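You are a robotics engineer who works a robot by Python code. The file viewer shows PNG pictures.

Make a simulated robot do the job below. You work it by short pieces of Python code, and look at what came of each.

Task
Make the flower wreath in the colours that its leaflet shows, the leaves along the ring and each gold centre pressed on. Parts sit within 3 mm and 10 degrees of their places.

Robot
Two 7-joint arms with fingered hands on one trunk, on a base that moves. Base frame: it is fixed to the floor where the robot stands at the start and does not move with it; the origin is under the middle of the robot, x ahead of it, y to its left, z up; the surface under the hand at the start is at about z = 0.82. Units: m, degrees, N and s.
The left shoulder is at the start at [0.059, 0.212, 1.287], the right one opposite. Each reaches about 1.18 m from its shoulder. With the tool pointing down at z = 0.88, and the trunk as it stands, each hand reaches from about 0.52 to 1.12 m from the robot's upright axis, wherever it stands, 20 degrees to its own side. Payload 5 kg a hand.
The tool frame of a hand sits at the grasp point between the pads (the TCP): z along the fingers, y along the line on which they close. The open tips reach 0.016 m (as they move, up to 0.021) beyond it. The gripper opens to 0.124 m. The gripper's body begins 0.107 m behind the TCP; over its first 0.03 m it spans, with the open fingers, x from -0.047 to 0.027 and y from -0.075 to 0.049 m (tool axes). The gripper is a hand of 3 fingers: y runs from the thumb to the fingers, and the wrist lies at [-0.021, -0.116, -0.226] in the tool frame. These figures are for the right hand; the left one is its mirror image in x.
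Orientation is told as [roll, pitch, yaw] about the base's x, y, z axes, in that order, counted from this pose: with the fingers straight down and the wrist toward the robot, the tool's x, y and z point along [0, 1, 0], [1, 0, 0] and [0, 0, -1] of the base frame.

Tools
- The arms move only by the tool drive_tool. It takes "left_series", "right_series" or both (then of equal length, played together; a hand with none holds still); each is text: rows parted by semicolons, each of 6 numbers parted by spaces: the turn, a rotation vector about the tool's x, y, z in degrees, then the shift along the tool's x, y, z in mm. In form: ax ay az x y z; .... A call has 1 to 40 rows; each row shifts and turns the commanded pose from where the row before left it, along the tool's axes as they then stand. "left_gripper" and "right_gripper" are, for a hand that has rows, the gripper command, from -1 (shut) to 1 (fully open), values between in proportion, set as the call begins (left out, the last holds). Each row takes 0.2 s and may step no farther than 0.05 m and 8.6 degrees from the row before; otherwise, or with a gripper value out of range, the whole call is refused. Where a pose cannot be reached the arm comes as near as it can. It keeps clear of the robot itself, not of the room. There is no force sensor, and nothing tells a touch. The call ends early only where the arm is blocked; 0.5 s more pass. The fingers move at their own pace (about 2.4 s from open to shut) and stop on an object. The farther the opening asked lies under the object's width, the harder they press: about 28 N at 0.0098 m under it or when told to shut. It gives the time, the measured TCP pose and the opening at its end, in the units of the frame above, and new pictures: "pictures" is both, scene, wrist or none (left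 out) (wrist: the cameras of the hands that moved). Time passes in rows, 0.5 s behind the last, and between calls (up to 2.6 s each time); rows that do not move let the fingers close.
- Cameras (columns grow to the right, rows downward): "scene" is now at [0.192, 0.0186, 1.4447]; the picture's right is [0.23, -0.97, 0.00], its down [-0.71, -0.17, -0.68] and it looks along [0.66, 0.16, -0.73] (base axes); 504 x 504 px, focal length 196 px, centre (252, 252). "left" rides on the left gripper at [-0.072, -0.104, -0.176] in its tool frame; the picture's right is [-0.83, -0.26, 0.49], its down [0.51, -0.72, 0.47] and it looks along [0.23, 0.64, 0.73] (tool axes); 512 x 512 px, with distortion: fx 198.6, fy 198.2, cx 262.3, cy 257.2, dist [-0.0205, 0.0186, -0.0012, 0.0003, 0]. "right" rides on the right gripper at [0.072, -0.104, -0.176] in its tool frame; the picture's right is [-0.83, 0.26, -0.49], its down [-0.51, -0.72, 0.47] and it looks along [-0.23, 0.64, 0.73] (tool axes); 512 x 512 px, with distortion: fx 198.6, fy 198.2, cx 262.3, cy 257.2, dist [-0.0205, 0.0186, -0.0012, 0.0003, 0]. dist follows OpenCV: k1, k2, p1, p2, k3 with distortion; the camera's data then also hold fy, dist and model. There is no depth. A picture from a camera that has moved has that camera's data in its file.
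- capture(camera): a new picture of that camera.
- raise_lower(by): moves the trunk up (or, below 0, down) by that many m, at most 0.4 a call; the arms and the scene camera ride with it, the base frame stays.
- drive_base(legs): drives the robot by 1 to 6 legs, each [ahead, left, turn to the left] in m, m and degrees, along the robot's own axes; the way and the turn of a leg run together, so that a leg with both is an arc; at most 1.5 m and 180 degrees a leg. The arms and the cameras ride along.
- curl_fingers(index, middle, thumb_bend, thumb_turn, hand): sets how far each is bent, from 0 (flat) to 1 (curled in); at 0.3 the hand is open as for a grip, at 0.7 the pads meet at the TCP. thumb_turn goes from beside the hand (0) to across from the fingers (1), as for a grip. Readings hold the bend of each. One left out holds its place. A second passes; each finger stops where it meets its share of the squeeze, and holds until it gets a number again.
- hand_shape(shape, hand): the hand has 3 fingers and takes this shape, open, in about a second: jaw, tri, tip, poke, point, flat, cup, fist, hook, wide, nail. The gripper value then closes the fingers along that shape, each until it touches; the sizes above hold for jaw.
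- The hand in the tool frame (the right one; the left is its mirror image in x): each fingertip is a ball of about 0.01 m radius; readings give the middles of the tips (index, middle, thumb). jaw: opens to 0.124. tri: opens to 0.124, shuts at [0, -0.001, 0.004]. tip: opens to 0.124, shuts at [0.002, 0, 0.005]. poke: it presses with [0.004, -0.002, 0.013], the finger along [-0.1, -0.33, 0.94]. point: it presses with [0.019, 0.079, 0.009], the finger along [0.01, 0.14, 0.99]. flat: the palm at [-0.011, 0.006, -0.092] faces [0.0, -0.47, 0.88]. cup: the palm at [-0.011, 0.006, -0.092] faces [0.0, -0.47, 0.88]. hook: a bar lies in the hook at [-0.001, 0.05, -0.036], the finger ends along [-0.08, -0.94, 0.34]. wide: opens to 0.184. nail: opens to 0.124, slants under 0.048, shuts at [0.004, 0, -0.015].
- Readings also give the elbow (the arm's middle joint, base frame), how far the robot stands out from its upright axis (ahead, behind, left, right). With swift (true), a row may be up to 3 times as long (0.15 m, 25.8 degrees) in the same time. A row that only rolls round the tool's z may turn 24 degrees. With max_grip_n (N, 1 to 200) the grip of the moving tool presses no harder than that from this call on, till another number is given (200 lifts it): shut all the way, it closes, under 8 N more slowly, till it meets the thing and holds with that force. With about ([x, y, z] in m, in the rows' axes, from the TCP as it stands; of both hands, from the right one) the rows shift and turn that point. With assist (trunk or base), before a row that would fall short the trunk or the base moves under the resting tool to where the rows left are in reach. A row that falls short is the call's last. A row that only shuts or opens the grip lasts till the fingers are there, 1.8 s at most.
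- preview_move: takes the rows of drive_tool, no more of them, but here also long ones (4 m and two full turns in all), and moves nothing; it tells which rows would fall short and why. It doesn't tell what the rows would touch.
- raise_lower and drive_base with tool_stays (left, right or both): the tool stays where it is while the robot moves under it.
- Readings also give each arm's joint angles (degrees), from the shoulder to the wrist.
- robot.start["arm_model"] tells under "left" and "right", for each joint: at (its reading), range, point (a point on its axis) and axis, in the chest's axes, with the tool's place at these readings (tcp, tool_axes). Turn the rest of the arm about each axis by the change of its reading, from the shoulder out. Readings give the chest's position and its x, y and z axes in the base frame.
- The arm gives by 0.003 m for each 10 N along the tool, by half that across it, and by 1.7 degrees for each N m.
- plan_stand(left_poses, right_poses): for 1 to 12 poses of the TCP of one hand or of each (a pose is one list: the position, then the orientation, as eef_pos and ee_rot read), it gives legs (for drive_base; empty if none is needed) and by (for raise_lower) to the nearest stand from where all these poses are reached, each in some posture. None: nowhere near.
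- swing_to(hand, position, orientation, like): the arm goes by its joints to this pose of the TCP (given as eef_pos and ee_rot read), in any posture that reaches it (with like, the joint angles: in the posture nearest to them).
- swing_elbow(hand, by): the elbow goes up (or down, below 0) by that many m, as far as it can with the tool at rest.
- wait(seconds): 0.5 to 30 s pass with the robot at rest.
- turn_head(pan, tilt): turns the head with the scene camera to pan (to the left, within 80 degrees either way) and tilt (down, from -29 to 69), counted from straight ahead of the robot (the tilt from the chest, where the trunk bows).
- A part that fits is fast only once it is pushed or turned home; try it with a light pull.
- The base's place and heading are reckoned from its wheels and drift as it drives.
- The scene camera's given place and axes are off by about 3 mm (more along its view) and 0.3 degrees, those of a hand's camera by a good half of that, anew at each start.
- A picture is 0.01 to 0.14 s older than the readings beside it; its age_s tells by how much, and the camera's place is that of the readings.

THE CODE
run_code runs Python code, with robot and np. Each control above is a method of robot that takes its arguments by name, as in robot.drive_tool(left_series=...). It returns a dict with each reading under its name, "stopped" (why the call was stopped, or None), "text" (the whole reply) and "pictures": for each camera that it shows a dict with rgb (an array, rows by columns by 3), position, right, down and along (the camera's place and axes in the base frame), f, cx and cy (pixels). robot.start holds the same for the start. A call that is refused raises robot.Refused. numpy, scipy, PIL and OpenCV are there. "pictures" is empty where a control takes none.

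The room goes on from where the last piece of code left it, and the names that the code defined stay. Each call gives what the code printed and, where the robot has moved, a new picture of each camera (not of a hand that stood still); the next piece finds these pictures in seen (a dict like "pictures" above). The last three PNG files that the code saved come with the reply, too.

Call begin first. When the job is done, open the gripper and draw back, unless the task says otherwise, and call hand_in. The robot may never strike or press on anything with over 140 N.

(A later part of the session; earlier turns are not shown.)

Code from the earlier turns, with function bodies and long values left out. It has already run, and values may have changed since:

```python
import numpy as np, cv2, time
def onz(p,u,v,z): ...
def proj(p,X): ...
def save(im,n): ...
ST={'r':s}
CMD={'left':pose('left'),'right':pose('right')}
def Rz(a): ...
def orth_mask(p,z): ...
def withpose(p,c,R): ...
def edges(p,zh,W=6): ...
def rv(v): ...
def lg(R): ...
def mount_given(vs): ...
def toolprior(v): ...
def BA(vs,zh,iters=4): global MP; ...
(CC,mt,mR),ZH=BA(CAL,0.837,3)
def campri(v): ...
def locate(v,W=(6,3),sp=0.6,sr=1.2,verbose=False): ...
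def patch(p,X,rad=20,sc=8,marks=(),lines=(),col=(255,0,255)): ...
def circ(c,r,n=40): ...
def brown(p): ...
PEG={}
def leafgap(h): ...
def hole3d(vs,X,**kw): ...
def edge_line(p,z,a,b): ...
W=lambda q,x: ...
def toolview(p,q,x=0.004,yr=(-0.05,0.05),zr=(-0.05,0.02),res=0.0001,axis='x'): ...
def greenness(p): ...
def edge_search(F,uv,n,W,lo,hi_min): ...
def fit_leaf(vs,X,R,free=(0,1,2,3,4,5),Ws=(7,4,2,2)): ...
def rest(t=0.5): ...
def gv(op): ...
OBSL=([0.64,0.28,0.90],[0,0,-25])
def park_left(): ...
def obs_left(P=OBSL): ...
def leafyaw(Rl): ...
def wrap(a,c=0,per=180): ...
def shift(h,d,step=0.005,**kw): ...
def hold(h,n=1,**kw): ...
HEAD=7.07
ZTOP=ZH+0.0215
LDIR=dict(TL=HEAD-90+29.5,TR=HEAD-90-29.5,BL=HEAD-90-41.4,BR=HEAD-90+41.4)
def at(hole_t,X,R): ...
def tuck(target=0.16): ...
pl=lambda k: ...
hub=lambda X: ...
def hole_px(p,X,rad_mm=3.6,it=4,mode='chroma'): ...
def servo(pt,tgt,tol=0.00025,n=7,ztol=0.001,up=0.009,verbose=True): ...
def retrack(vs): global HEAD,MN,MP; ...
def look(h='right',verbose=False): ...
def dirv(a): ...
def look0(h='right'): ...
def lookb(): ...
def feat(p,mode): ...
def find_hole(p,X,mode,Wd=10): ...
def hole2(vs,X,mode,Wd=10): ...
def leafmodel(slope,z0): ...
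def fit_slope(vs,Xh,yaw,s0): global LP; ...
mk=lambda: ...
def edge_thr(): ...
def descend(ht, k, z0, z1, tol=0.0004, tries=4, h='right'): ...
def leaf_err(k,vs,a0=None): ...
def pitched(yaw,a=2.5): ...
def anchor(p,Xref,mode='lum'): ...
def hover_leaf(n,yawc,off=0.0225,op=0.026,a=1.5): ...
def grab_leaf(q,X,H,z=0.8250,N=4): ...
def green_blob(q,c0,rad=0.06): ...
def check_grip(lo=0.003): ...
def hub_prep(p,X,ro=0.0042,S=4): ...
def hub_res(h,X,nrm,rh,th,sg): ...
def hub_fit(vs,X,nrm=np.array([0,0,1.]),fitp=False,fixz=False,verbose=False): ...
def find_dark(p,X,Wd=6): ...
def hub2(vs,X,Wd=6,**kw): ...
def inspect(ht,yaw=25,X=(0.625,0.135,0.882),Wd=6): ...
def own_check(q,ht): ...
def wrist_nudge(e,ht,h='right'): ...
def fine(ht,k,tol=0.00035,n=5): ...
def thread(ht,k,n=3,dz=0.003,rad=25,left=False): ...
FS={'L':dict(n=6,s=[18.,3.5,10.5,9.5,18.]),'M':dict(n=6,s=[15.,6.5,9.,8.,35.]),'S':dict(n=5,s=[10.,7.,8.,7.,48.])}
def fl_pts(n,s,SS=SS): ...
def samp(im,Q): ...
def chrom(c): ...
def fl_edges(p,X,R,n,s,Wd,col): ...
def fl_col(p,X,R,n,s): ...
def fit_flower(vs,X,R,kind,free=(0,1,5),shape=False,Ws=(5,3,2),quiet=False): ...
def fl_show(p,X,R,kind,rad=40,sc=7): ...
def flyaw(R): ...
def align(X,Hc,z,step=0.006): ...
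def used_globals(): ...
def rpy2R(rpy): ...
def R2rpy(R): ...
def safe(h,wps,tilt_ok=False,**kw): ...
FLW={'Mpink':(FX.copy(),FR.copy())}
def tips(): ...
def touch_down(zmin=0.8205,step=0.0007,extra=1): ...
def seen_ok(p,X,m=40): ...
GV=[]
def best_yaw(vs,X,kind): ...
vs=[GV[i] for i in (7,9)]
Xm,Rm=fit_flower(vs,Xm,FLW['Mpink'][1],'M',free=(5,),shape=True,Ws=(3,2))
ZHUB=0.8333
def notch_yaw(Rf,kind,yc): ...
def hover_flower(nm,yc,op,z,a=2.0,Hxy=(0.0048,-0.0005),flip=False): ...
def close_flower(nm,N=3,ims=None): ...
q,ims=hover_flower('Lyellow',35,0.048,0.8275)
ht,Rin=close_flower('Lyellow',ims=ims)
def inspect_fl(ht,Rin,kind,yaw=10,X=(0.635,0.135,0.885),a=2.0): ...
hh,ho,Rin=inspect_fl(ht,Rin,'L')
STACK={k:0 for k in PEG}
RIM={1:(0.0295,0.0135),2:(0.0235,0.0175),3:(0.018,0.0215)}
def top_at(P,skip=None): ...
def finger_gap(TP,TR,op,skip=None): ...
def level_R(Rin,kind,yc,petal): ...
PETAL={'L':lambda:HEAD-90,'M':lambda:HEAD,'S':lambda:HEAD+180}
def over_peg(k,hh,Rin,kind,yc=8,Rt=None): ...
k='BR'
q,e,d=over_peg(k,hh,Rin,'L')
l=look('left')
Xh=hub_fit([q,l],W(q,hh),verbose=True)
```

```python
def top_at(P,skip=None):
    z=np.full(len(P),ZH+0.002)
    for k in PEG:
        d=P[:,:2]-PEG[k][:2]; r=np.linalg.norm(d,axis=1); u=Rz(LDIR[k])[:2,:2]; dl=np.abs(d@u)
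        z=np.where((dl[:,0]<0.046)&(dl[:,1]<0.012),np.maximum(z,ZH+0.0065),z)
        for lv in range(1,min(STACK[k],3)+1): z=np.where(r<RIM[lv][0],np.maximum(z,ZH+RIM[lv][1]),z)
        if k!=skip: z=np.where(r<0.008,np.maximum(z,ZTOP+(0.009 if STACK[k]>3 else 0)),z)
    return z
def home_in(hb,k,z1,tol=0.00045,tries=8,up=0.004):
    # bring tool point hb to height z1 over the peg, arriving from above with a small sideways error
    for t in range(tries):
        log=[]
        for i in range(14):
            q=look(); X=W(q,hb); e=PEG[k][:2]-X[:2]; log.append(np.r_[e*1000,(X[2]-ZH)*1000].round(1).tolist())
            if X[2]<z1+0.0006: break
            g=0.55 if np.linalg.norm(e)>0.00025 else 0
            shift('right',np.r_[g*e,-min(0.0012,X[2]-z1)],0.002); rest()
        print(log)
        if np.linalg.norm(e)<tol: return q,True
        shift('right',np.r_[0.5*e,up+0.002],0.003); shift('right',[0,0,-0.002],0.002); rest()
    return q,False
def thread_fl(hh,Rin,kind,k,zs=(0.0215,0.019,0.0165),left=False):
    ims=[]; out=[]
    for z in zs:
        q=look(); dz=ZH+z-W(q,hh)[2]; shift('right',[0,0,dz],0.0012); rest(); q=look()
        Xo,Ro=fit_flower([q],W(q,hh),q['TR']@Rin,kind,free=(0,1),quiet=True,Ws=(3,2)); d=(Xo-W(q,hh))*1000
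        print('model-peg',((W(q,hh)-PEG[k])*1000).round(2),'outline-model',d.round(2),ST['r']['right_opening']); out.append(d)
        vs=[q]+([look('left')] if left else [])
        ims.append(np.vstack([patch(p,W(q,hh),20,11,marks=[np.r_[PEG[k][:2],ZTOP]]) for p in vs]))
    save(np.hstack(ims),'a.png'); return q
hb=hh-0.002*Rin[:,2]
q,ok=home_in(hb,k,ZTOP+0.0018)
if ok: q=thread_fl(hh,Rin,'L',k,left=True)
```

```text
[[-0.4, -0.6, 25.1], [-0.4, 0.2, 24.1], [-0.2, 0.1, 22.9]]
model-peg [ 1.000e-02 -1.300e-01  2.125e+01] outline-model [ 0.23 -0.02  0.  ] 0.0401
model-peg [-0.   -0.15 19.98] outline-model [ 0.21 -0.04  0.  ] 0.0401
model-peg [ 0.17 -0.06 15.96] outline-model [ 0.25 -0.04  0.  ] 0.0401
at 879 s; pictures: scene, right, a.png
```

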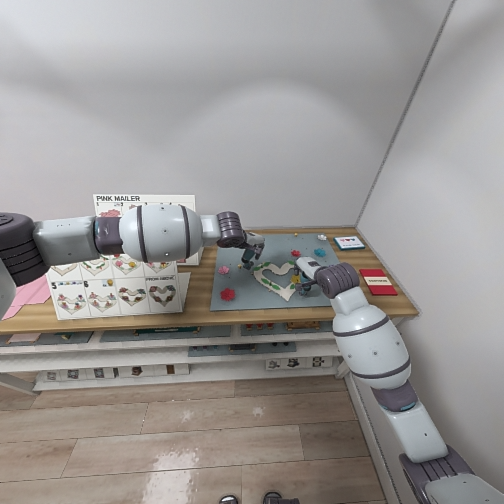

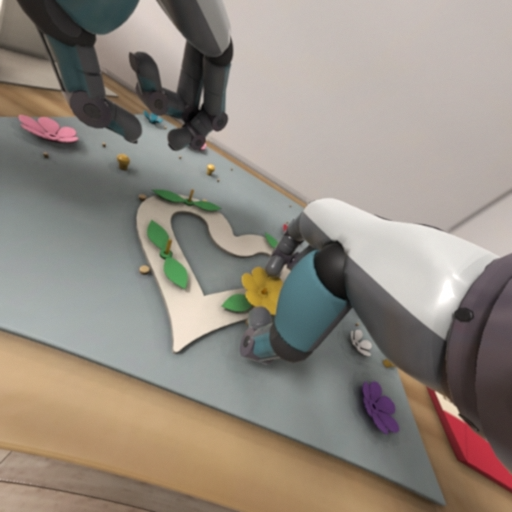

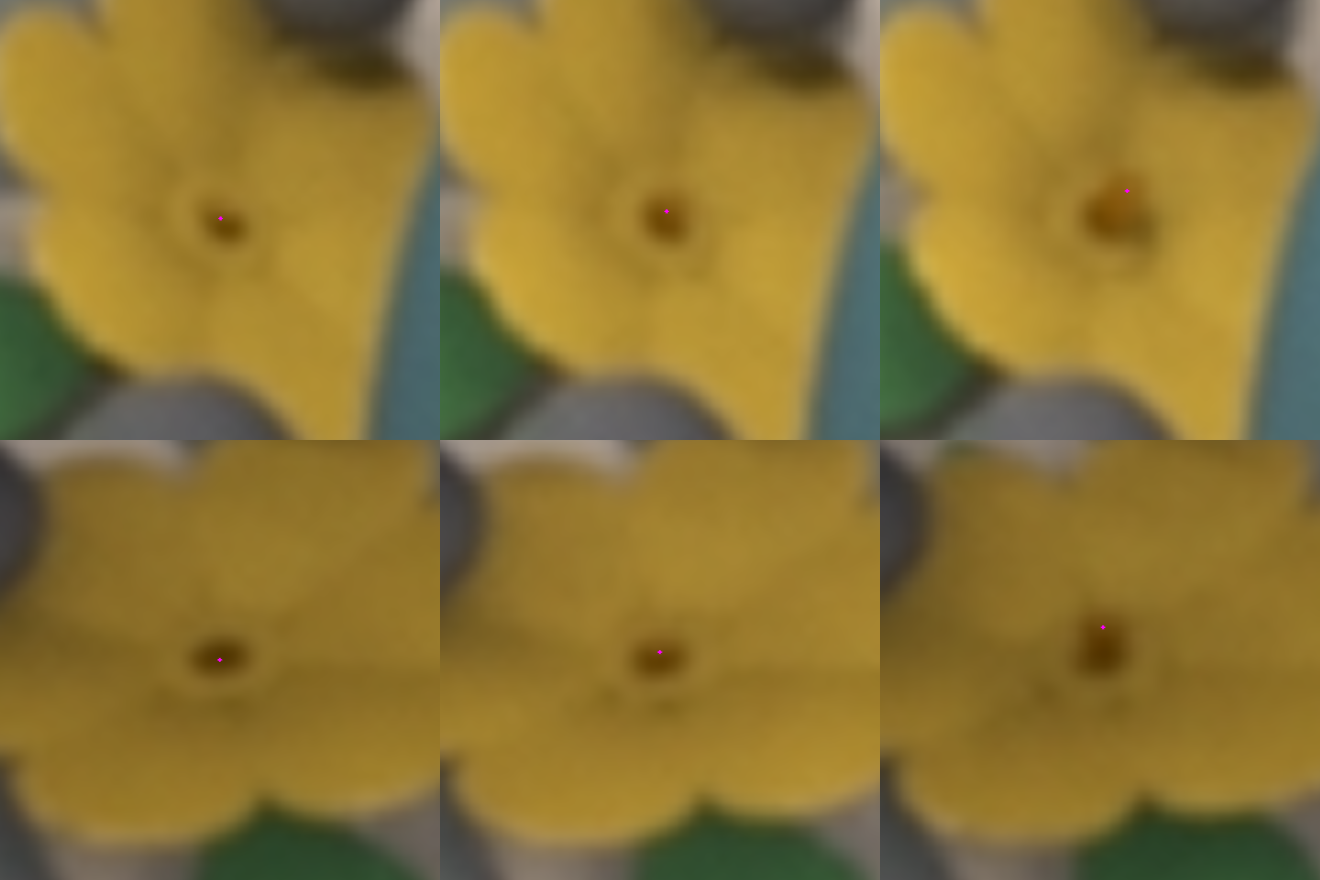

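```python
def release_fl(hh,Rin,kind,k,op,zmin,margin=0.002,left=False):
    for i in range(6):
        q=look(); X=W(q,hh); gap=min(finger_gap(q['TP'],q['TR'],o,k) for o in (ST['r']['right_opening'],op))
        dz=-min(0.003,gap-margin,X[2]-ZH-zmin)
        if dz>-0.0008: break
        shift('right',np.r_[0.4*(PEG[k][:2]-X[:2]),dz],0.0015); rest()
    print('release at',((X-PEG[k])*1000).round(1),'finger gap',round(gap*1000,1)); q1=q; Rw=q['TR']@Rin
    hold('right',1,right_gripper=gv(op)); rest(1.0); q2=look(); STACK[k]+=1
    Xs=PEG[k]+[0,0,0.003+0.0032*STACK[k]]
    Xo,Ro=fit_flower([q2],Xs,Rz(flyaw(Rw)),kind,free=(0,1,3,4,5)); print('seat offset',((Xo-Xs)*1000).round(1),ST['r']['right_opening'])
    save(np.hstack([patch(q1,Xs,55,6),fl_show(q2,Xo,Ro,kind,55,6)]),'b.png'); return Xo,Ro
Xo,Ro=release_fl(hh,Rin,'L',k,0.048,0.010)
l=look('left'); q=look(); Xo,Ro=fit_flower([q,l],Xo,Ro,'L',free=range(6)); print((Xo-PEG[k])*1000)
save(fl_show(l,Xo,Ro,'L',55,7),'a.png')
```

```text
release at [ 0.1 -0.1 13.2] finger gap 1.9
flower [602.45 106.46 841.34] rpy [  0.5  -1.4 -22.9] [53] 0.1 
seat offset [ 1.7 -0.   0. ] 0.0478
flower [600.5  106.72 843.47] rpy [ -0.8  -0.6 -22.4] [55, 66] 0.12 
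[-0.22849093  0.25099969  8.32497782]
at 882 s; pictures: scene, right, b.png, a.png
```

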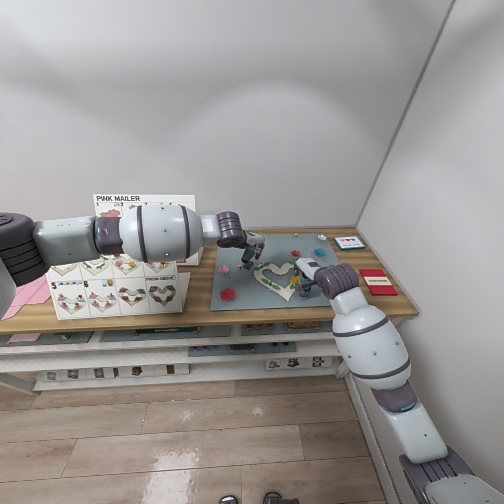

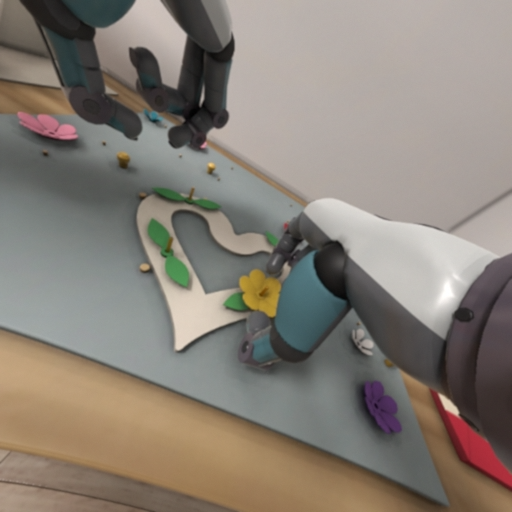

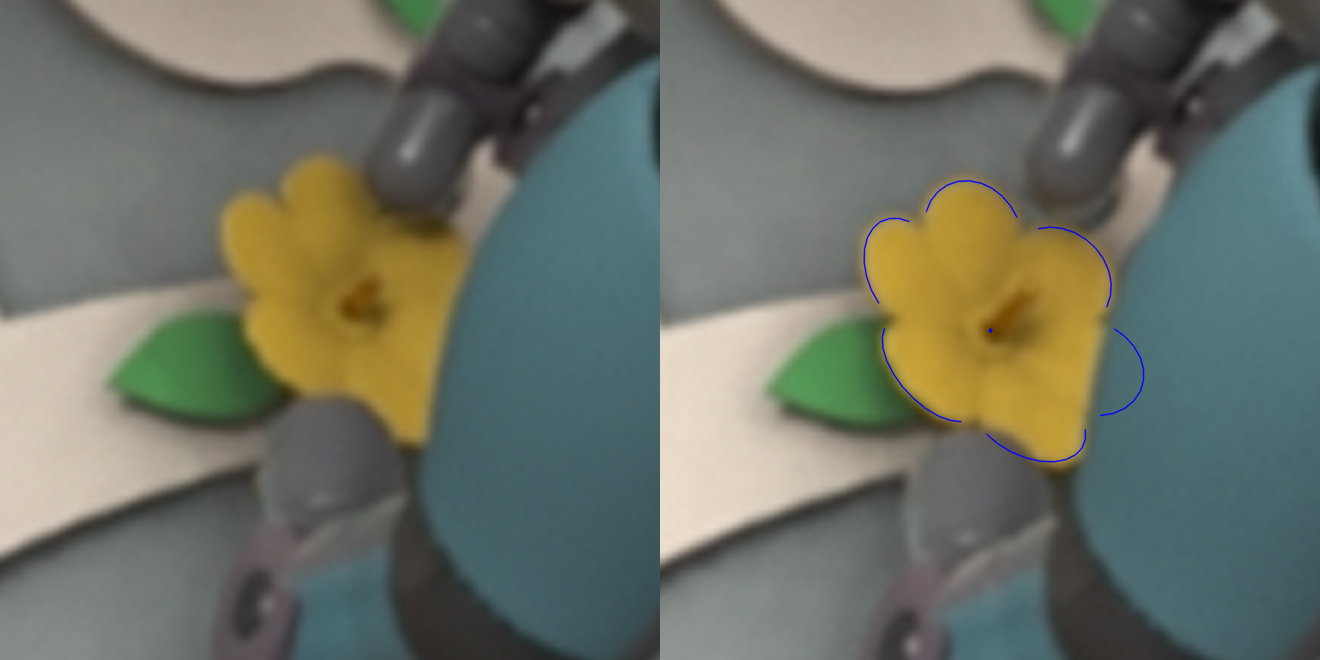

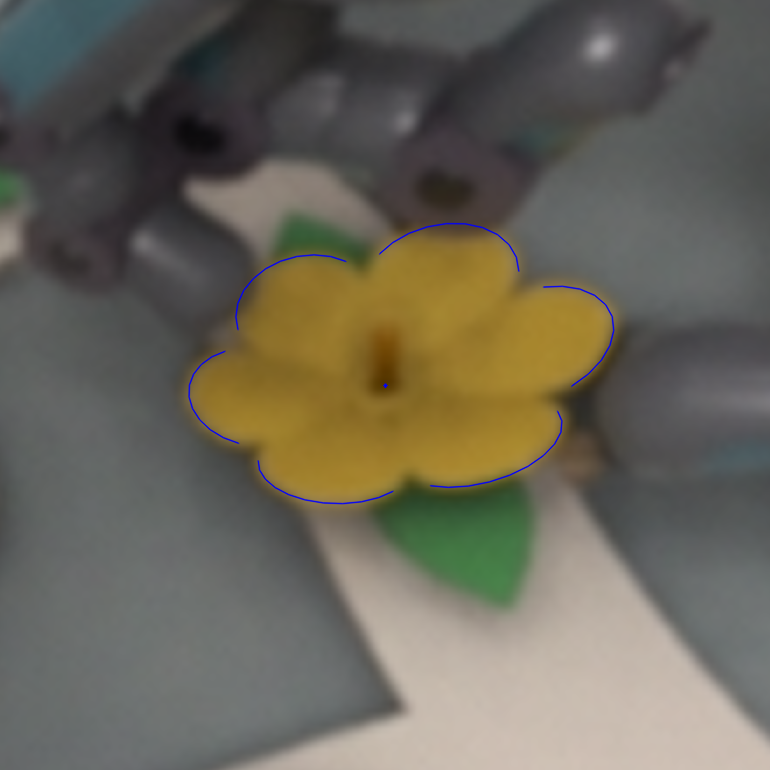

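```python
RIM={1:(0.0295,0.0152),2:(0.0235,0.020),3:(0.018,0.025)}
def release_fl(hh,Rin,kind,k,op,zmin,margin=0.002):
    for i in range(6):
        q=look(); X=W(q,hh); gap=min(finger_gap(q['TP'],q['TR'],o,k) for o in (ST['r']['right_opening'],op))
        dz=-min(0.003,gap-margin,X[2]-ZH-zmin)
        if dz>-0.0008: break
        shift('right',np.r_[0.4*(PEG[k][:2]-X[:2]),dz],0.0015); rest()
    print('release at',((X-PEG[k])*1000).round(1),'finger gap',round(gap*1000,1)); q1=q; Rw=q['TR']@Rin
    hold('right',1,right_gripper=gv(op)); rest(1.0); q2=look(); STACK[k]+=1
    Xs=PEG[k]+[0,0,0.004*(1+STACK[k])]
    Xo,Ro=fit_flower([q2],Xs,Rz(flyaw(Rw)),kind,free=(0,1,3,4,5)); print('seat offset',((Xo-Xs)*1000).round(1),ST['r']['right_opening'])
    save(np.hstack([patch(q1,Xs,55,6),fl_show(q2,Xo,Ro,kind,55,6)]),'b.png'); return Xo,Ro
def away(z=0.90):
    shift('right',[0,0,0.015],0.005); p,Rc=CMD['right']; safe('right',[(np.r_[p[:2],z],Rc,0.02)],quiet=True)
PLACED={('BR','L'):(Xo,Ro)}
away()
q,ims=hover_flower('Lteal',-34,0.048,0.8303)
ht,Rin=close_flower('Lteal',ims=ims); check_grip(0.02)
```

```text
right at [0.7872, -0.0227, 0.8978] [0.1, -1.6, -34.0] op 0.0477 j [57.2, 15.5, -7.1, 87.7, -8.2, -91.9, 40.1] gaps 0.206 0.078 0.41
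flower [788.94 -20.04 833.3 ] rpy [ 0.   0.  55.9] [55] 0.09 
flower [788.63 -20.61 833.3 ] rpy [ 0.   0.  56.1] [51] 0.05 
0 hub in tool [ 5.5 -1.1 11. ] z 0.8444 yaw diff 0.6 0.0477
0 hub in tool [ 5.5 -0.9  5.1] z 0.8384 yaw diff 0.4 0.0477
0 hub in tool [ 4.1 -0.  -2.6] z 0.8307 yaw diff -0.1 0.0477
[[3.4, 33.9, -13.2], [2.8, -34.4, -16.3]]
shut [[4.7, 18.2, -10.9], [3.4, -36.9, -14.3]] 0.0273
flower [783.93 -16.83 833.3 ] rpy [16.8 13.7 53.2] [35] 0.24 
up [[5.6, 17.4, -11.2], [3.8, -36.4, -14.3]] 0.0259
flower [785.09 -16.21 853.55] rpy [18.4 11.8 55. ] [39] 0.27 
[ 3.9 -7.2  0.2] [ 5.1 -5.7  0.3]
at 900 s; pictures: scene, right, a.png
```

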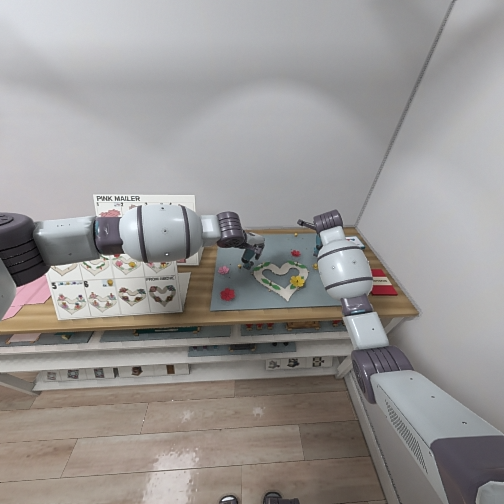

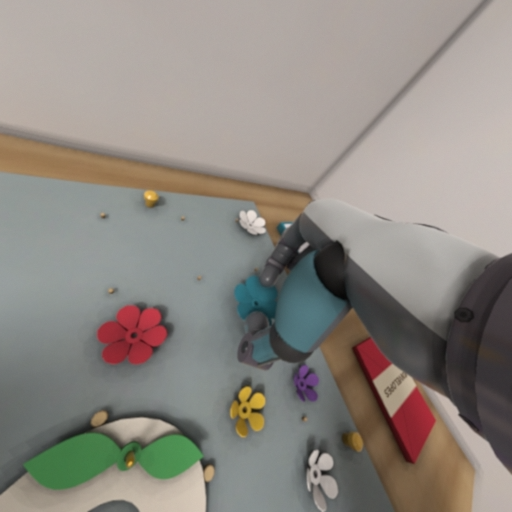

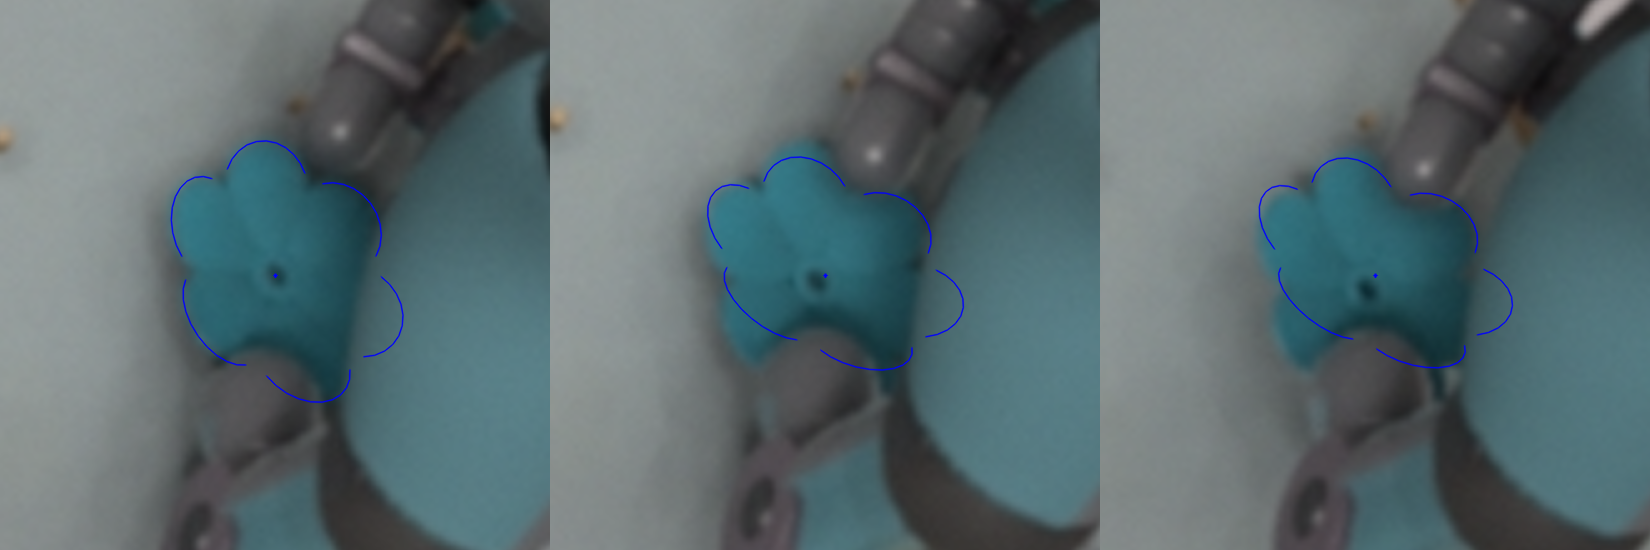

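```python
shift('right',[0,0,-0.021],0.004); rest(); print(ST['r']['right_opening'],tips().round(1).tolist(),ST['r']['right_eef_pos']); q1=lookb()
hold('right',1,right_gripper=gv(0.048)); rest(1.0); q2=lookb(); print(ST['r']['right_opening'],tips().round(1).tolist())
shift('right',[0,0,0.024],0.005); rest(1.0); q3=lookb()
save(np.hstack([patch(p,W(p,[0.004,0,-0.004]),55,5) for p in (q1,q2,q3)]),'a.png')
```

```text
0.0262 [[5.6, 17.4, -11.2], [4.5, -36.2, -14.1]] [0.7868, -0.0233, 0.835]
0.0474 [[3.3, 33.3, -14.9], [2.9, -35.1, -17.1]]
at 907 s; pictures: scene, right, a.png
```

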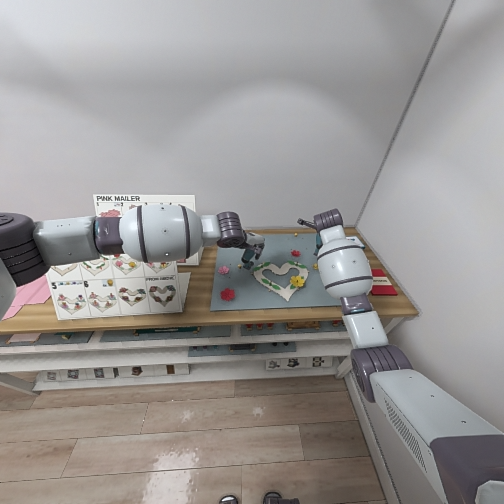

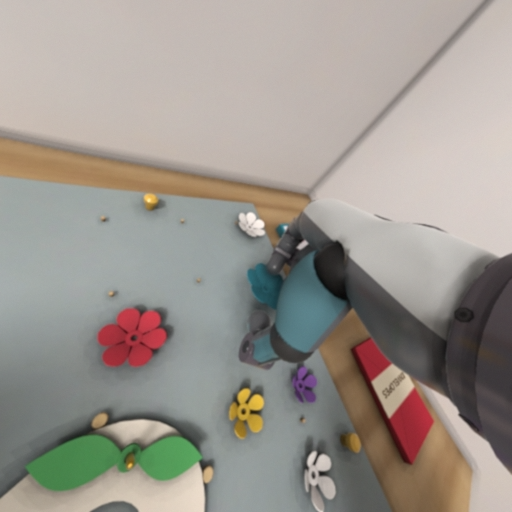

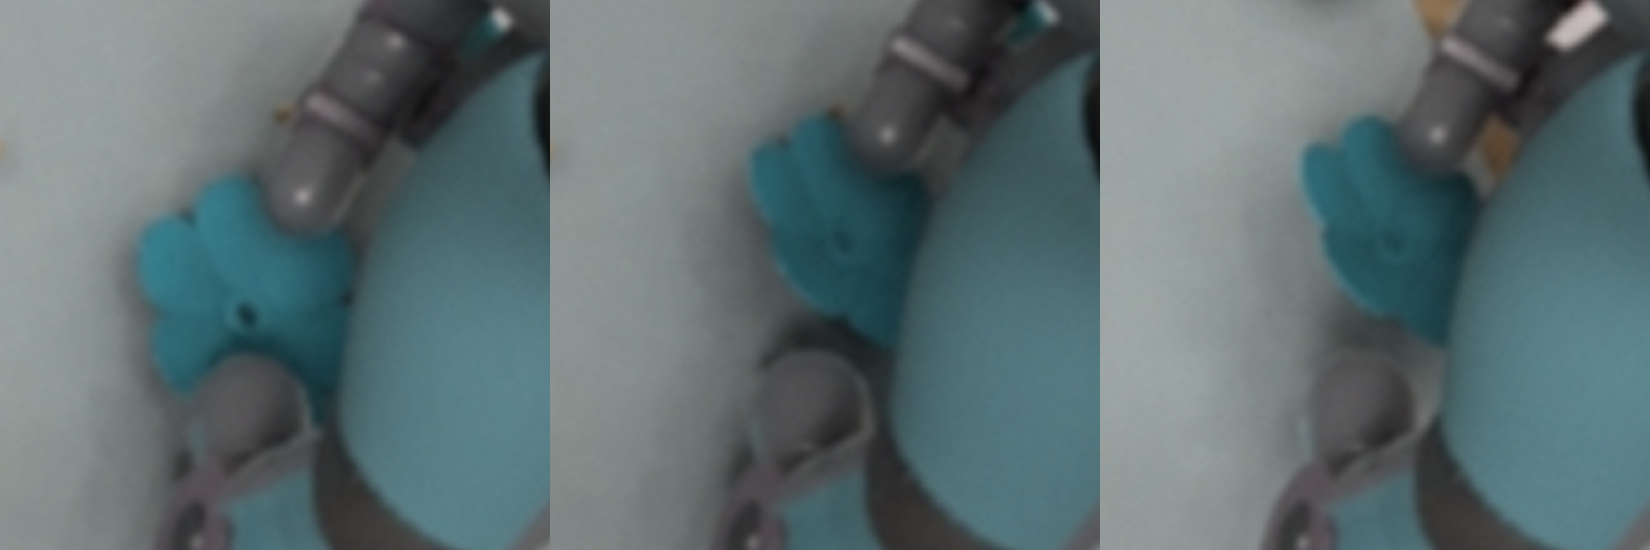

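```python
q=lookb(); l=look('left')
print(ST['r']['right_eef_pos'],q['TP'],q['n'])
Xg=W(q,[0.002,0.008,-0.008]); best=None
for tilt in (15,25,35):
    for side in (-10,0,10):
        Rg=q['TR']@rv(np.radians([tilt,side,0]))@q['TR'].T@Rz(56)
        try:
            uv=find_dark(q,Xg,8); 
            X1,R1=fit_flower([q],Xg,Rg,'L',free=range(6),Ws=(9,6,4,2),quiet=True)
            n=6; s=FS['L']['s']; e=fl_edges(q,X1,R1,n,s,2,fl_col(q,X1,R1,n,s)); r=((proj(q,X1+fl_pts(n,s)[0][e[:,0].astype(int)]@R1.T)-e[:,1:3])*e[:,3:5]).sum(1); sc=np.exp(-r*r/0.5).sum()
            if best is None or sc>best[0]: best=(sc,X1,R1)
        except Exception as ex: print(ex)
sc,X1,R1=best; print(sc,X1,(q['TR'].T@(X1-q['TP'])*1000).round(1),q['TR'].T@R1[:,2])
save(np.hstack([fl_show(q,X1,R1,'L',45,8),fl_show(l,X1,R1,'L',30,12)]),'a.png')
```

```text
[0.7881, -0.0235, 0.8567] [ 0.78709011 -0.02366764  0.85706361] 0
36.41000384628705 [ 0.79522638 -0.02519176  0.86401914] [ 3.3  7.8 -6.7] [-0.0739189   0.24457253 -0.96680933]
at 907 s; pictures: a.png
```

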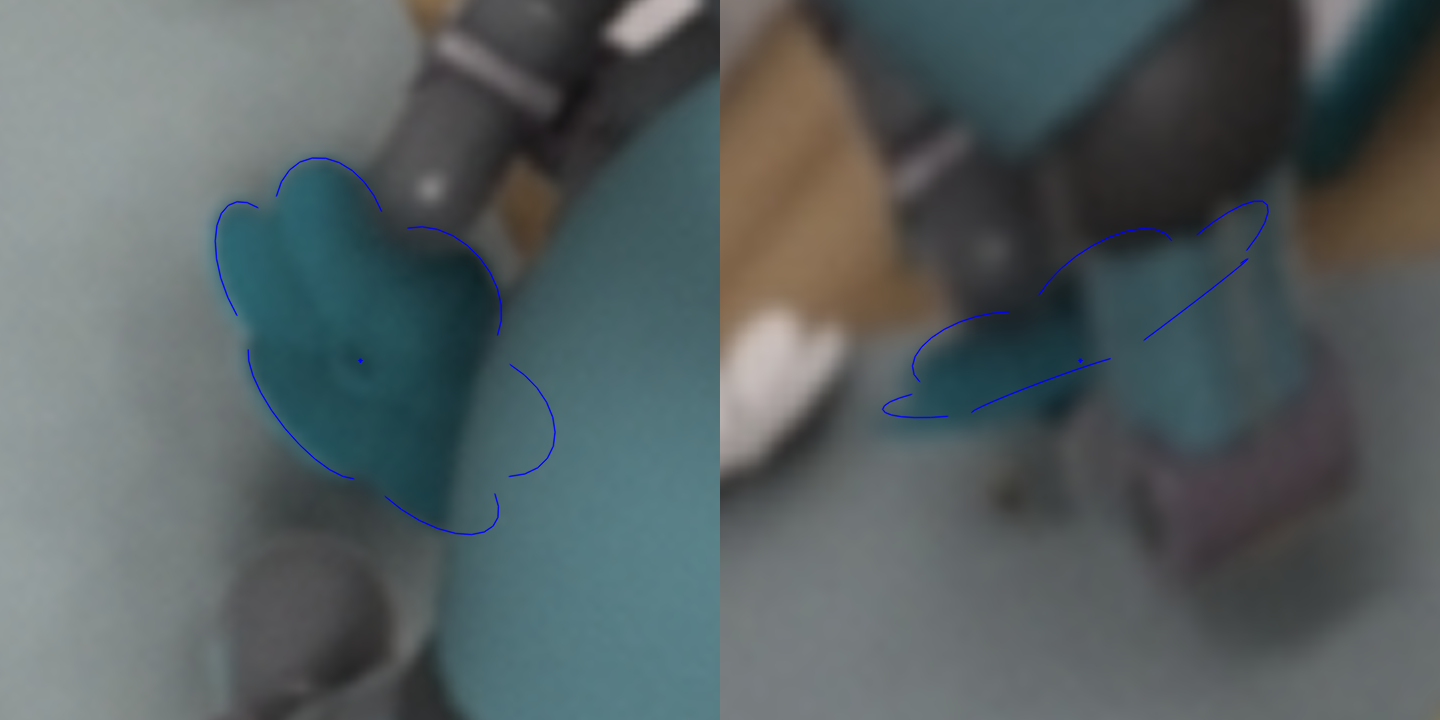

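```python
ims=[]; Hh=np.array([0.004,0.005,-0.005])
safe('right',[(CMD['right'][0]+[0,0,-0.024],CMD['right'][1],0.006)],quiet=True); rest()
for dz in (-0.003,-0.003,-0.002):
    shift('right',[0,0,dz],0.0015); rest(0.8); q=lookb(); print(ST['r']['right_eef_pos'],tips().round(1).tolist()); ims.append(patch(q,W(q,Hh),50,4))
rest(6); q=lookb(); ims.append(patch(q,W(q,Hh),50,4))
save(np.hstack(ims),'a.png')
```

```text
[0.7869, -0.0229, 0.8296] [[3.4, 33.7, -14.8], [2.9, -35.1, -17.1]]
[0.7867, -0.0226, 0.8266] [[3.4, 33.7, -14.8], [2.9, -35.1, -17.1]]
[0.7862, -0.0241, 0.8248] [[3.4, 33.7, -14.8], [2.9, -35.1, -17.1]]
at 920 s; pictures: scene, right, a.png
```

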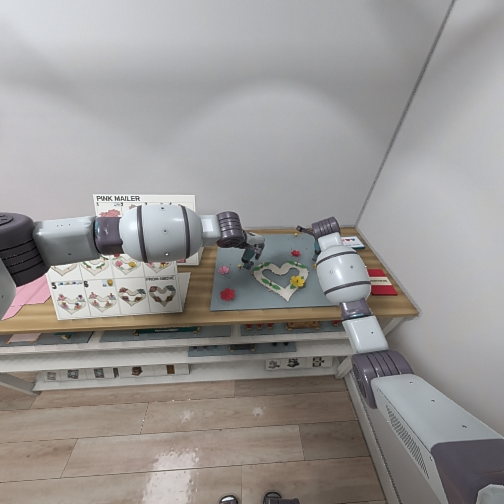

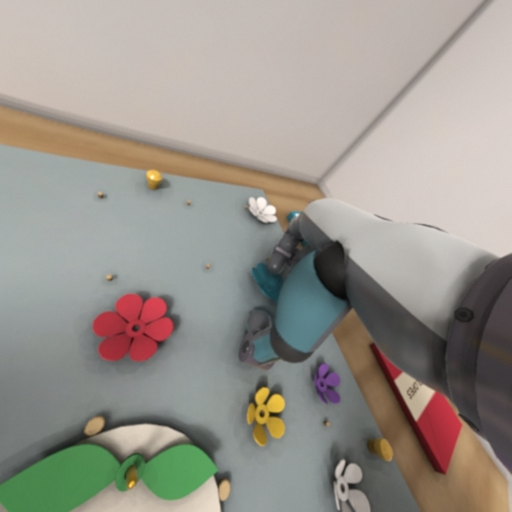

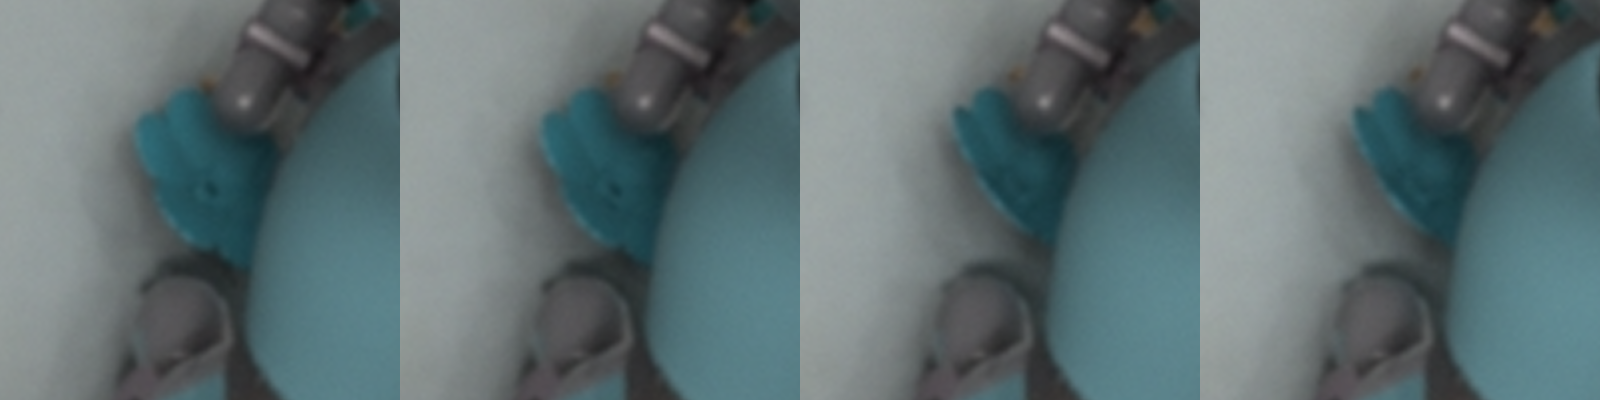

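```python
ims=[]; ty=CMD['right'][1][:,1].copy(); ty[2]=0
for i in range(4):
    shift('right',0.0022*ty,0.0011); rest(0.6); q=lookb(); print(ST['r']['right_eef_pos'],tips().round(1).tolist()); ims.append(patch(q,W(q,Hh),50,4))
save(np.hstack(ims),'a.png')
```

```text
[0.7901, -0.0241, 0.8246] [[3.4, 33.7, -14.8], [2.9, -35.1, -17.1]]
[0.792, -0.0268, 0.8258] [[3.4, 33.7, -14.8], [2.9, -35.1, -17.1]]
[0.7923, -0.0267, 0.825] [[3.4, 33.7, -14.8], [2.9, -35.1, -17.1]]
[0.794, -0.0288, 0.8251] [[3.4, 33.7, -14.8], [2.9, -35.1, -17.1]]
at 925 s; pictures: scene, right, a.png
```

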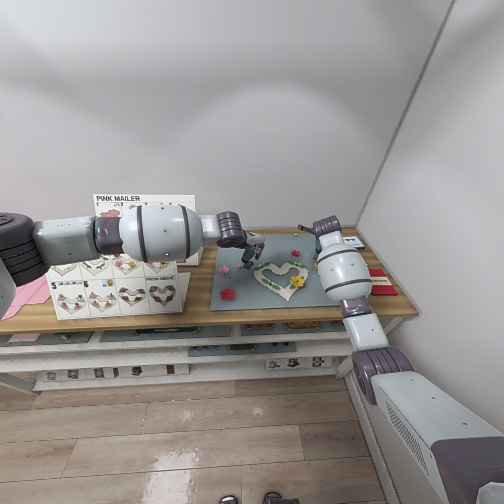

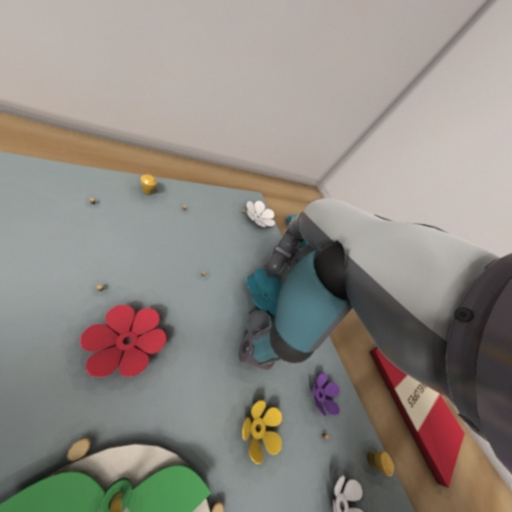

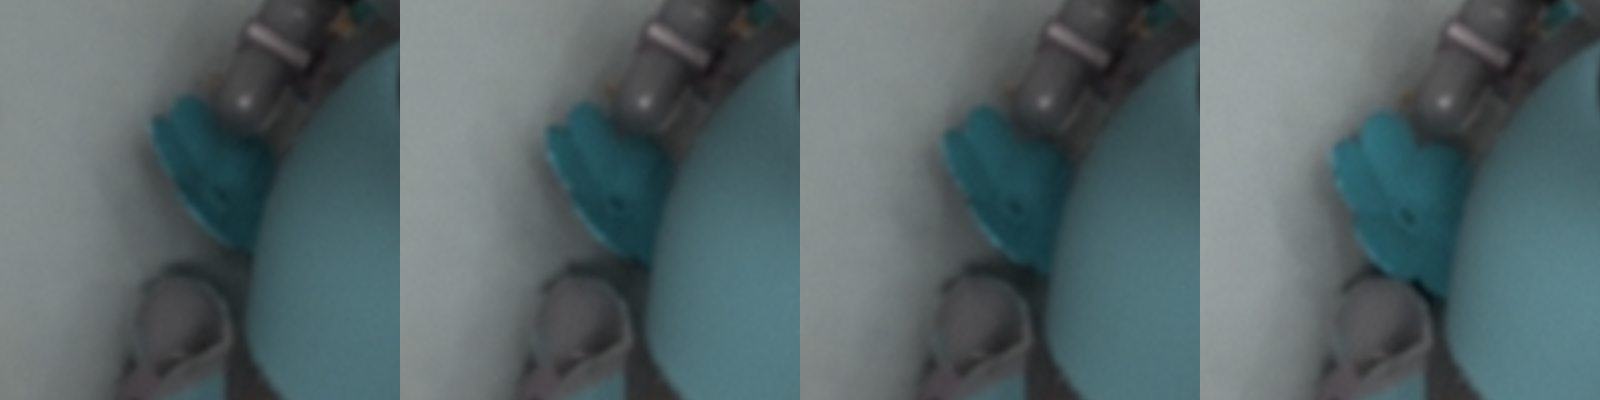

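```python
ims=[]
shift('right',0.003*ty+[0,0,0.0008],0.001); rest(0.6); q=lookb(); ims.append(patch(q,W(q,Hh),50,4))
for dz in (0.004,0.006,0.014):
    shift('right',[0,0,dz],0.003); rest(0.6); q=lookb(); print(ST['r']['right_eef_pos']); ims.append(patch(q,W(q,Hh),50,4))
save(np.hstack(ims),'a.png')
```

```text
[0.797, -0.0303, 0.83]
[0.7978, -0.0291, 0.8364]
[0.7979, -0.0313, 0.851]
at 931 s; pictures: scene, right, a.png
```

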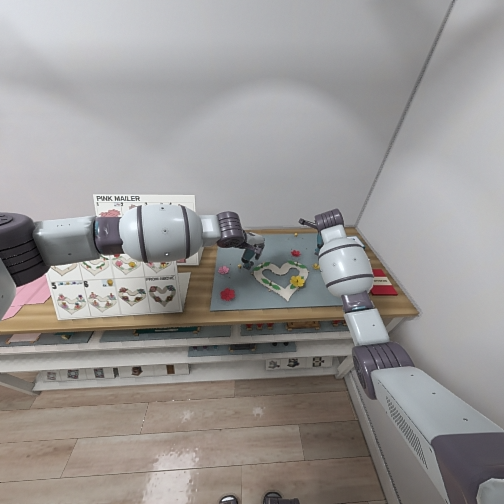

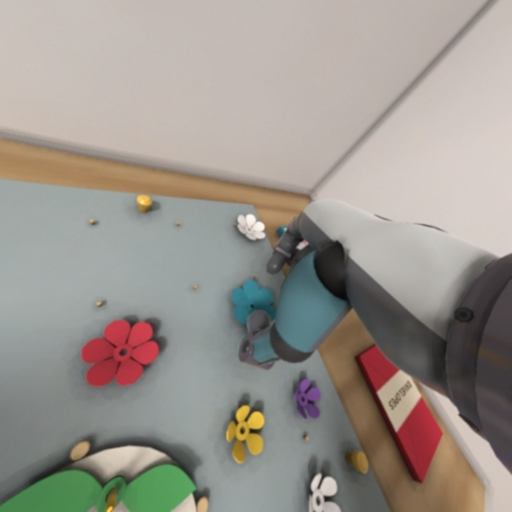

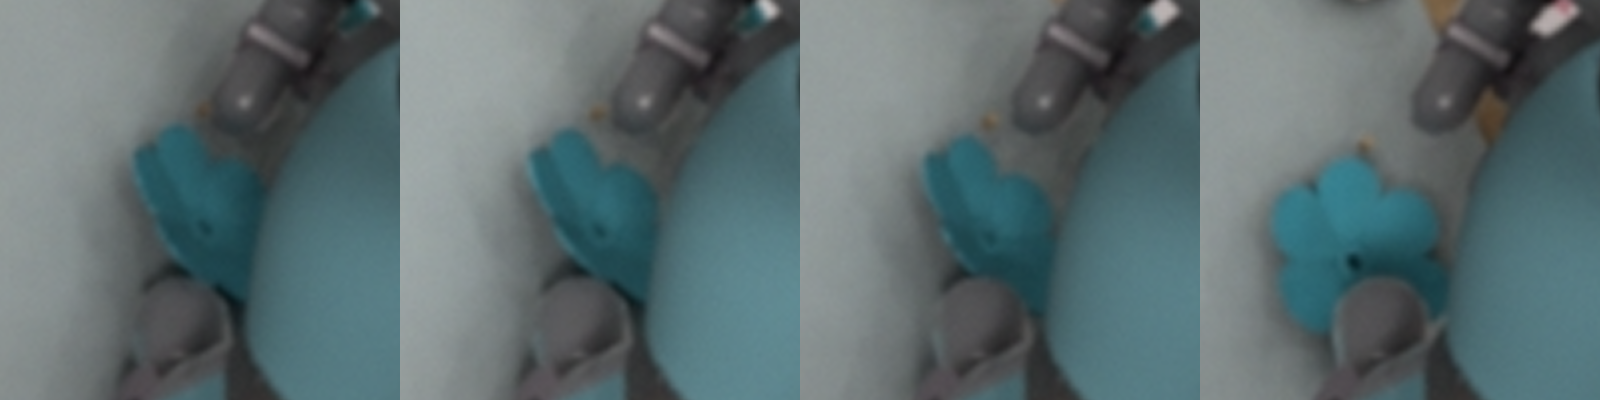

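```python
q=lookb(); X0=onz(q,*find_dark(q,[0.791,-0.022,ZHUB],12),ZHUB); print(X0)
FLW['Lteal']=fit_flower([q],X0,best_yaw([q],X0,'L'),'L')
away(0.895)
q,ims=hover_flower('Lteal',26,0.048,0.8256,Hxy=(0.0048,0.0015))
def tilt_in(q,Rf):
    n=Rz(R2rpy(q['TR'])[2]).T@Rf[:,2]; return np.degrees(np.arcsin(n[:2])).round(1)
def shut_flower(nm,N=2.5,ims=None):
    kind=nm[0]; X,Rf=FLW[nm]
    hold('right',1,right_gripper=-1,max_grip_n=N); rest(1.5); print('shut',tips().round(1).tolist(),ST['r']['right_opening'])
    qb=lookb(); Xb,Rb=fit_flower([qb],X,Rf,kind,free=(0,1,3,4,5)); h=qb['TR'].T@(Xb-qb['TP']); t=tilt_in(qb,Rb); print('hub in tool',(h*1000).round(1),'leans to index / to +x',t)
    save(np.hstack((ims or [])[-1:]+[fl_show(qb,Xb,Rb,kind,55,5)]),'a.png')
    return h,qb['TR'].T@Rb,t
def lift_flower(h,Rin,kind):
    shift('right',[0,0,0.024],0.006); rest(1.5); qc=lookb(); print('up',tips().round(1).tolist(),ST['r']['right_opening'])
    Xc,Rc=fit_flower([qc],W(qc,h),qc['TR']@Rin,kind,free=(0,1,3,4,5)); h2=qc['TR'].T@(Xc-qc['TP']); print((h2*1000).round(1),tilt_in(qc,Rc))
    if np.linalg.norm(h2-h)>0.004: raise RuntimeError('flower shifted in hand')
    return h2,qc['TR'].T@Rc
ht,Rin,t=shut_flower('Lteal',ims=ims)
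```

```text
[ 0.79446658 -0.02621546  0.8333    ]
flower [794.66 -26.17 833.3 ] rpy [ 0.   0.  54.3] [52] 0.1 
right at [0.7945, -0.0321, 0.8948] [0.0, -2.1, 24.2] op 0.0482 j [57.8, 27.6, -6.8, 82.1, 38.7, -76.8, -13.7] gaps 0.112 0.103 0.51
flower [794.05 -24.81 833.3 ] rpy [ 0.   0.  54.4] [56] 0.14 
flower [794.71 -25.04 833.3 ] rpy [ 0.   0.  54.1] [52] 0.09 
0 hub in tool [ 4.4  0.8 11.9] z 0.8452 yaw diff 0.3 0.0482
0 hub in tool [5.6 0.9 4.6] z 0.8379 yaw diff 0.5 0.0482
0 hub in tool [ 3.6  1.6 -6.3] z 0.8269 yaw diff 0.7 0.0482
[[3.4, 33.7, -14.8], [2.9, -35.1, -17.1]]
shut [[2.8, 33.3, -13.7], [2.4, -32.3, -16.0]] 0.0437
flower [792.82 -25.7  833.3 ] rpy [ 0.9  2.5 54. ] [41] 0.14 
hub in tool [ 3.9  0.9 -6.4] leans to index / to +x [2.7 0.4]
at 946 s; pictures: scene, right, a.png
```

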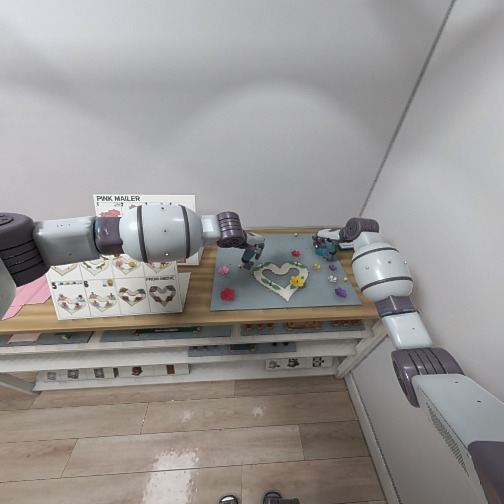

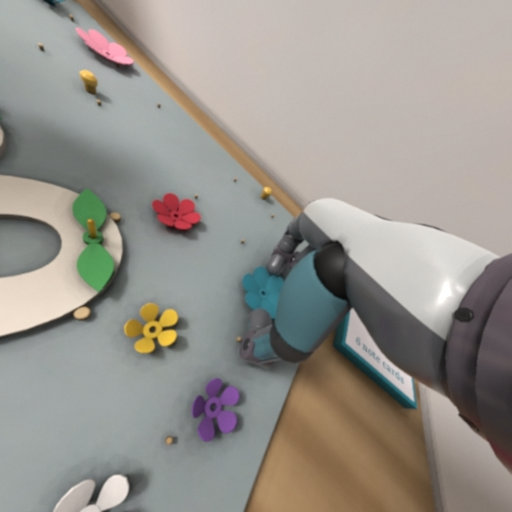

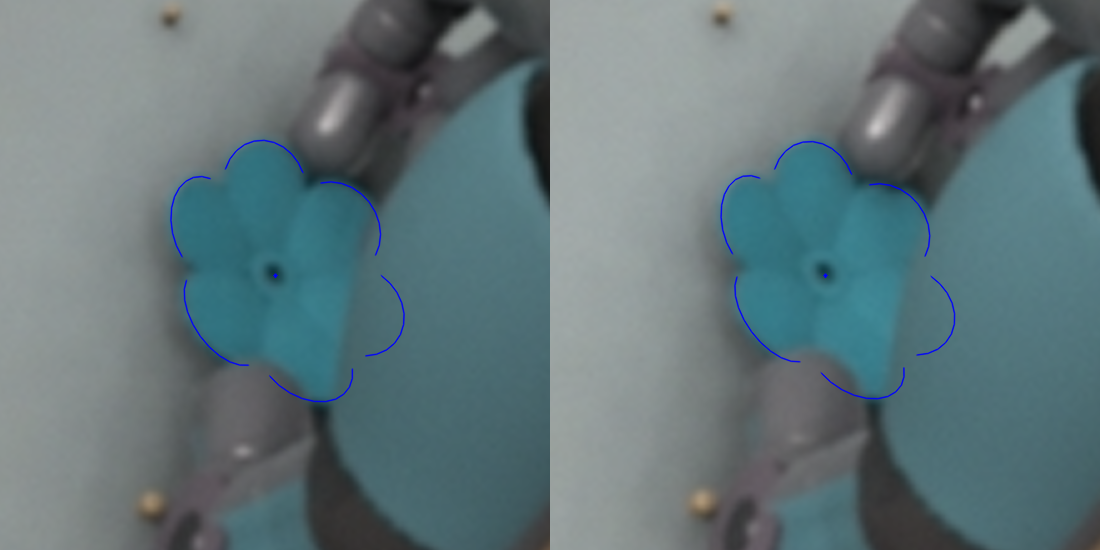

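```python
ht,Rin=lift_flower(ht,Rin,'L')
hh,ho,Rin=inspect_fl(ht,Rin,'L',X=(0.655,0.135,0.885)); print(tips().round(1).tolist())
```

```text
up [[5.1, 22.8, -10.1], [3.6, -34.2, -15.4]] 0.0264
flower [790.99 -28.76 856.47] rpy [12.6  8.7 46. ] [21] 0.21 
[ 0.5 -2.9 -6.5] [12.6 -8.4]
Traceback (most recent call last):
  File "code139", line 1, in <module>
    ht,Rin=lift_flower(ht,Rin,'L')
           ~~~~~~~~~~~^^^^^^^^^^^^
  File "code138", line 16, in lift_flower
    if np.linalg.norm(h2-h)>0.004: raise RuntimeError('flower shifted in hand')
                                   ^^^^^^^^^^^^^^^^^^^^^^^^^^^^^^^^^^^^^^^^^^^^
RuntimeError: flower shifted in hand
at 949 s; pictures: scene, right
```

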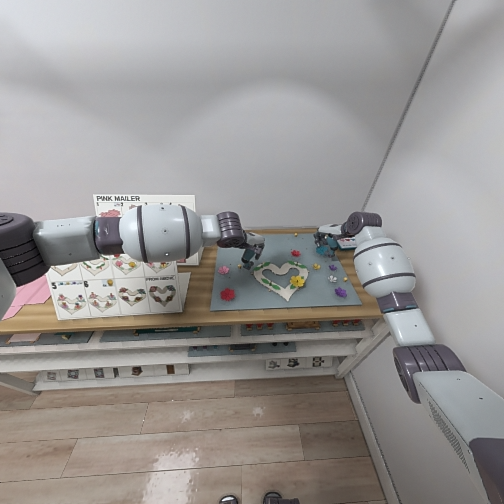

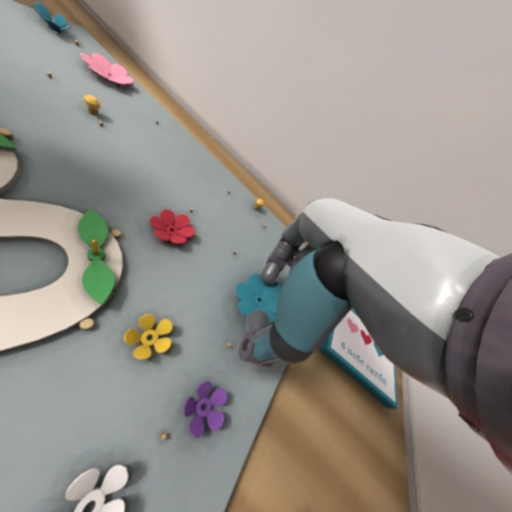

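```python
q=lookb(); l=look('left')
Xg=W(q,[0.004,-0.001,0.002]); uv=find_dark(q,Xg,10); print(uv,proj(q,Xg))
def fit_multi(vs,Xs,Rbase,kind,tl=(-15,0,15)):
    best=None; n=FS[kind]['n']; s=FS[kind]['s']; q=vs[0]
    for Xg in Xs:
      for a in tl:
        for b in tl:
            Rg=q['TR']@rv(np.radians([a,b,0]))@q['TR'].T@Rbase
            try: X1,R1=fit_flower(vs,Xg,Rg,kind,free=range(6),Ws=(7,4,2),quiet=True)
            except Exception: continue
            sc=0
            for p in vs:
                e=fl_edges(p,X1,R1,n,s,2,fl_col(p,X1,R1,n,s))
                if len(e): r=((proj(p,X1+fl_pts(n,s)[0][e[:,0].astype(int)]@R1.T)-e[:,1:3])*e[:,3:5]).sum(1); sc+=np.exp(-r*r/0.5).sum()
            if best is None or sc>best[0]: best=(sc,X1,R1)
    return best
sc,X1,R1=fit_multi([q],[onz(q,*uv,Xg[2]),onz(q,*uv,Xg[2]+0.005)],Rz(54),'L'); print(sc,X1,(q['TR'].T@(X1-q['TP'])*1000).round(1),tilt_in(q,R1),ST['r']['right_opening'],tips())
save(np.hstack([fl_show(q,X1,R1,'L',45,8),fl_show(l,X1,R1,'L',30,12)]),'a.png')
```

```text
[259.10247295 299.23902019] [[258.60247295 297.23902019]]
34.231024873814206 [ 0.79108045 -0.02684583  0.84701201] [ 2.2 -2.4  2.9] [ 0.6 13.8] 0.0264 [[  5.1  22.8 -10.1]
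 [  3.6 -34.2 -15.4]]
at 949 s; pictures: a.png
```

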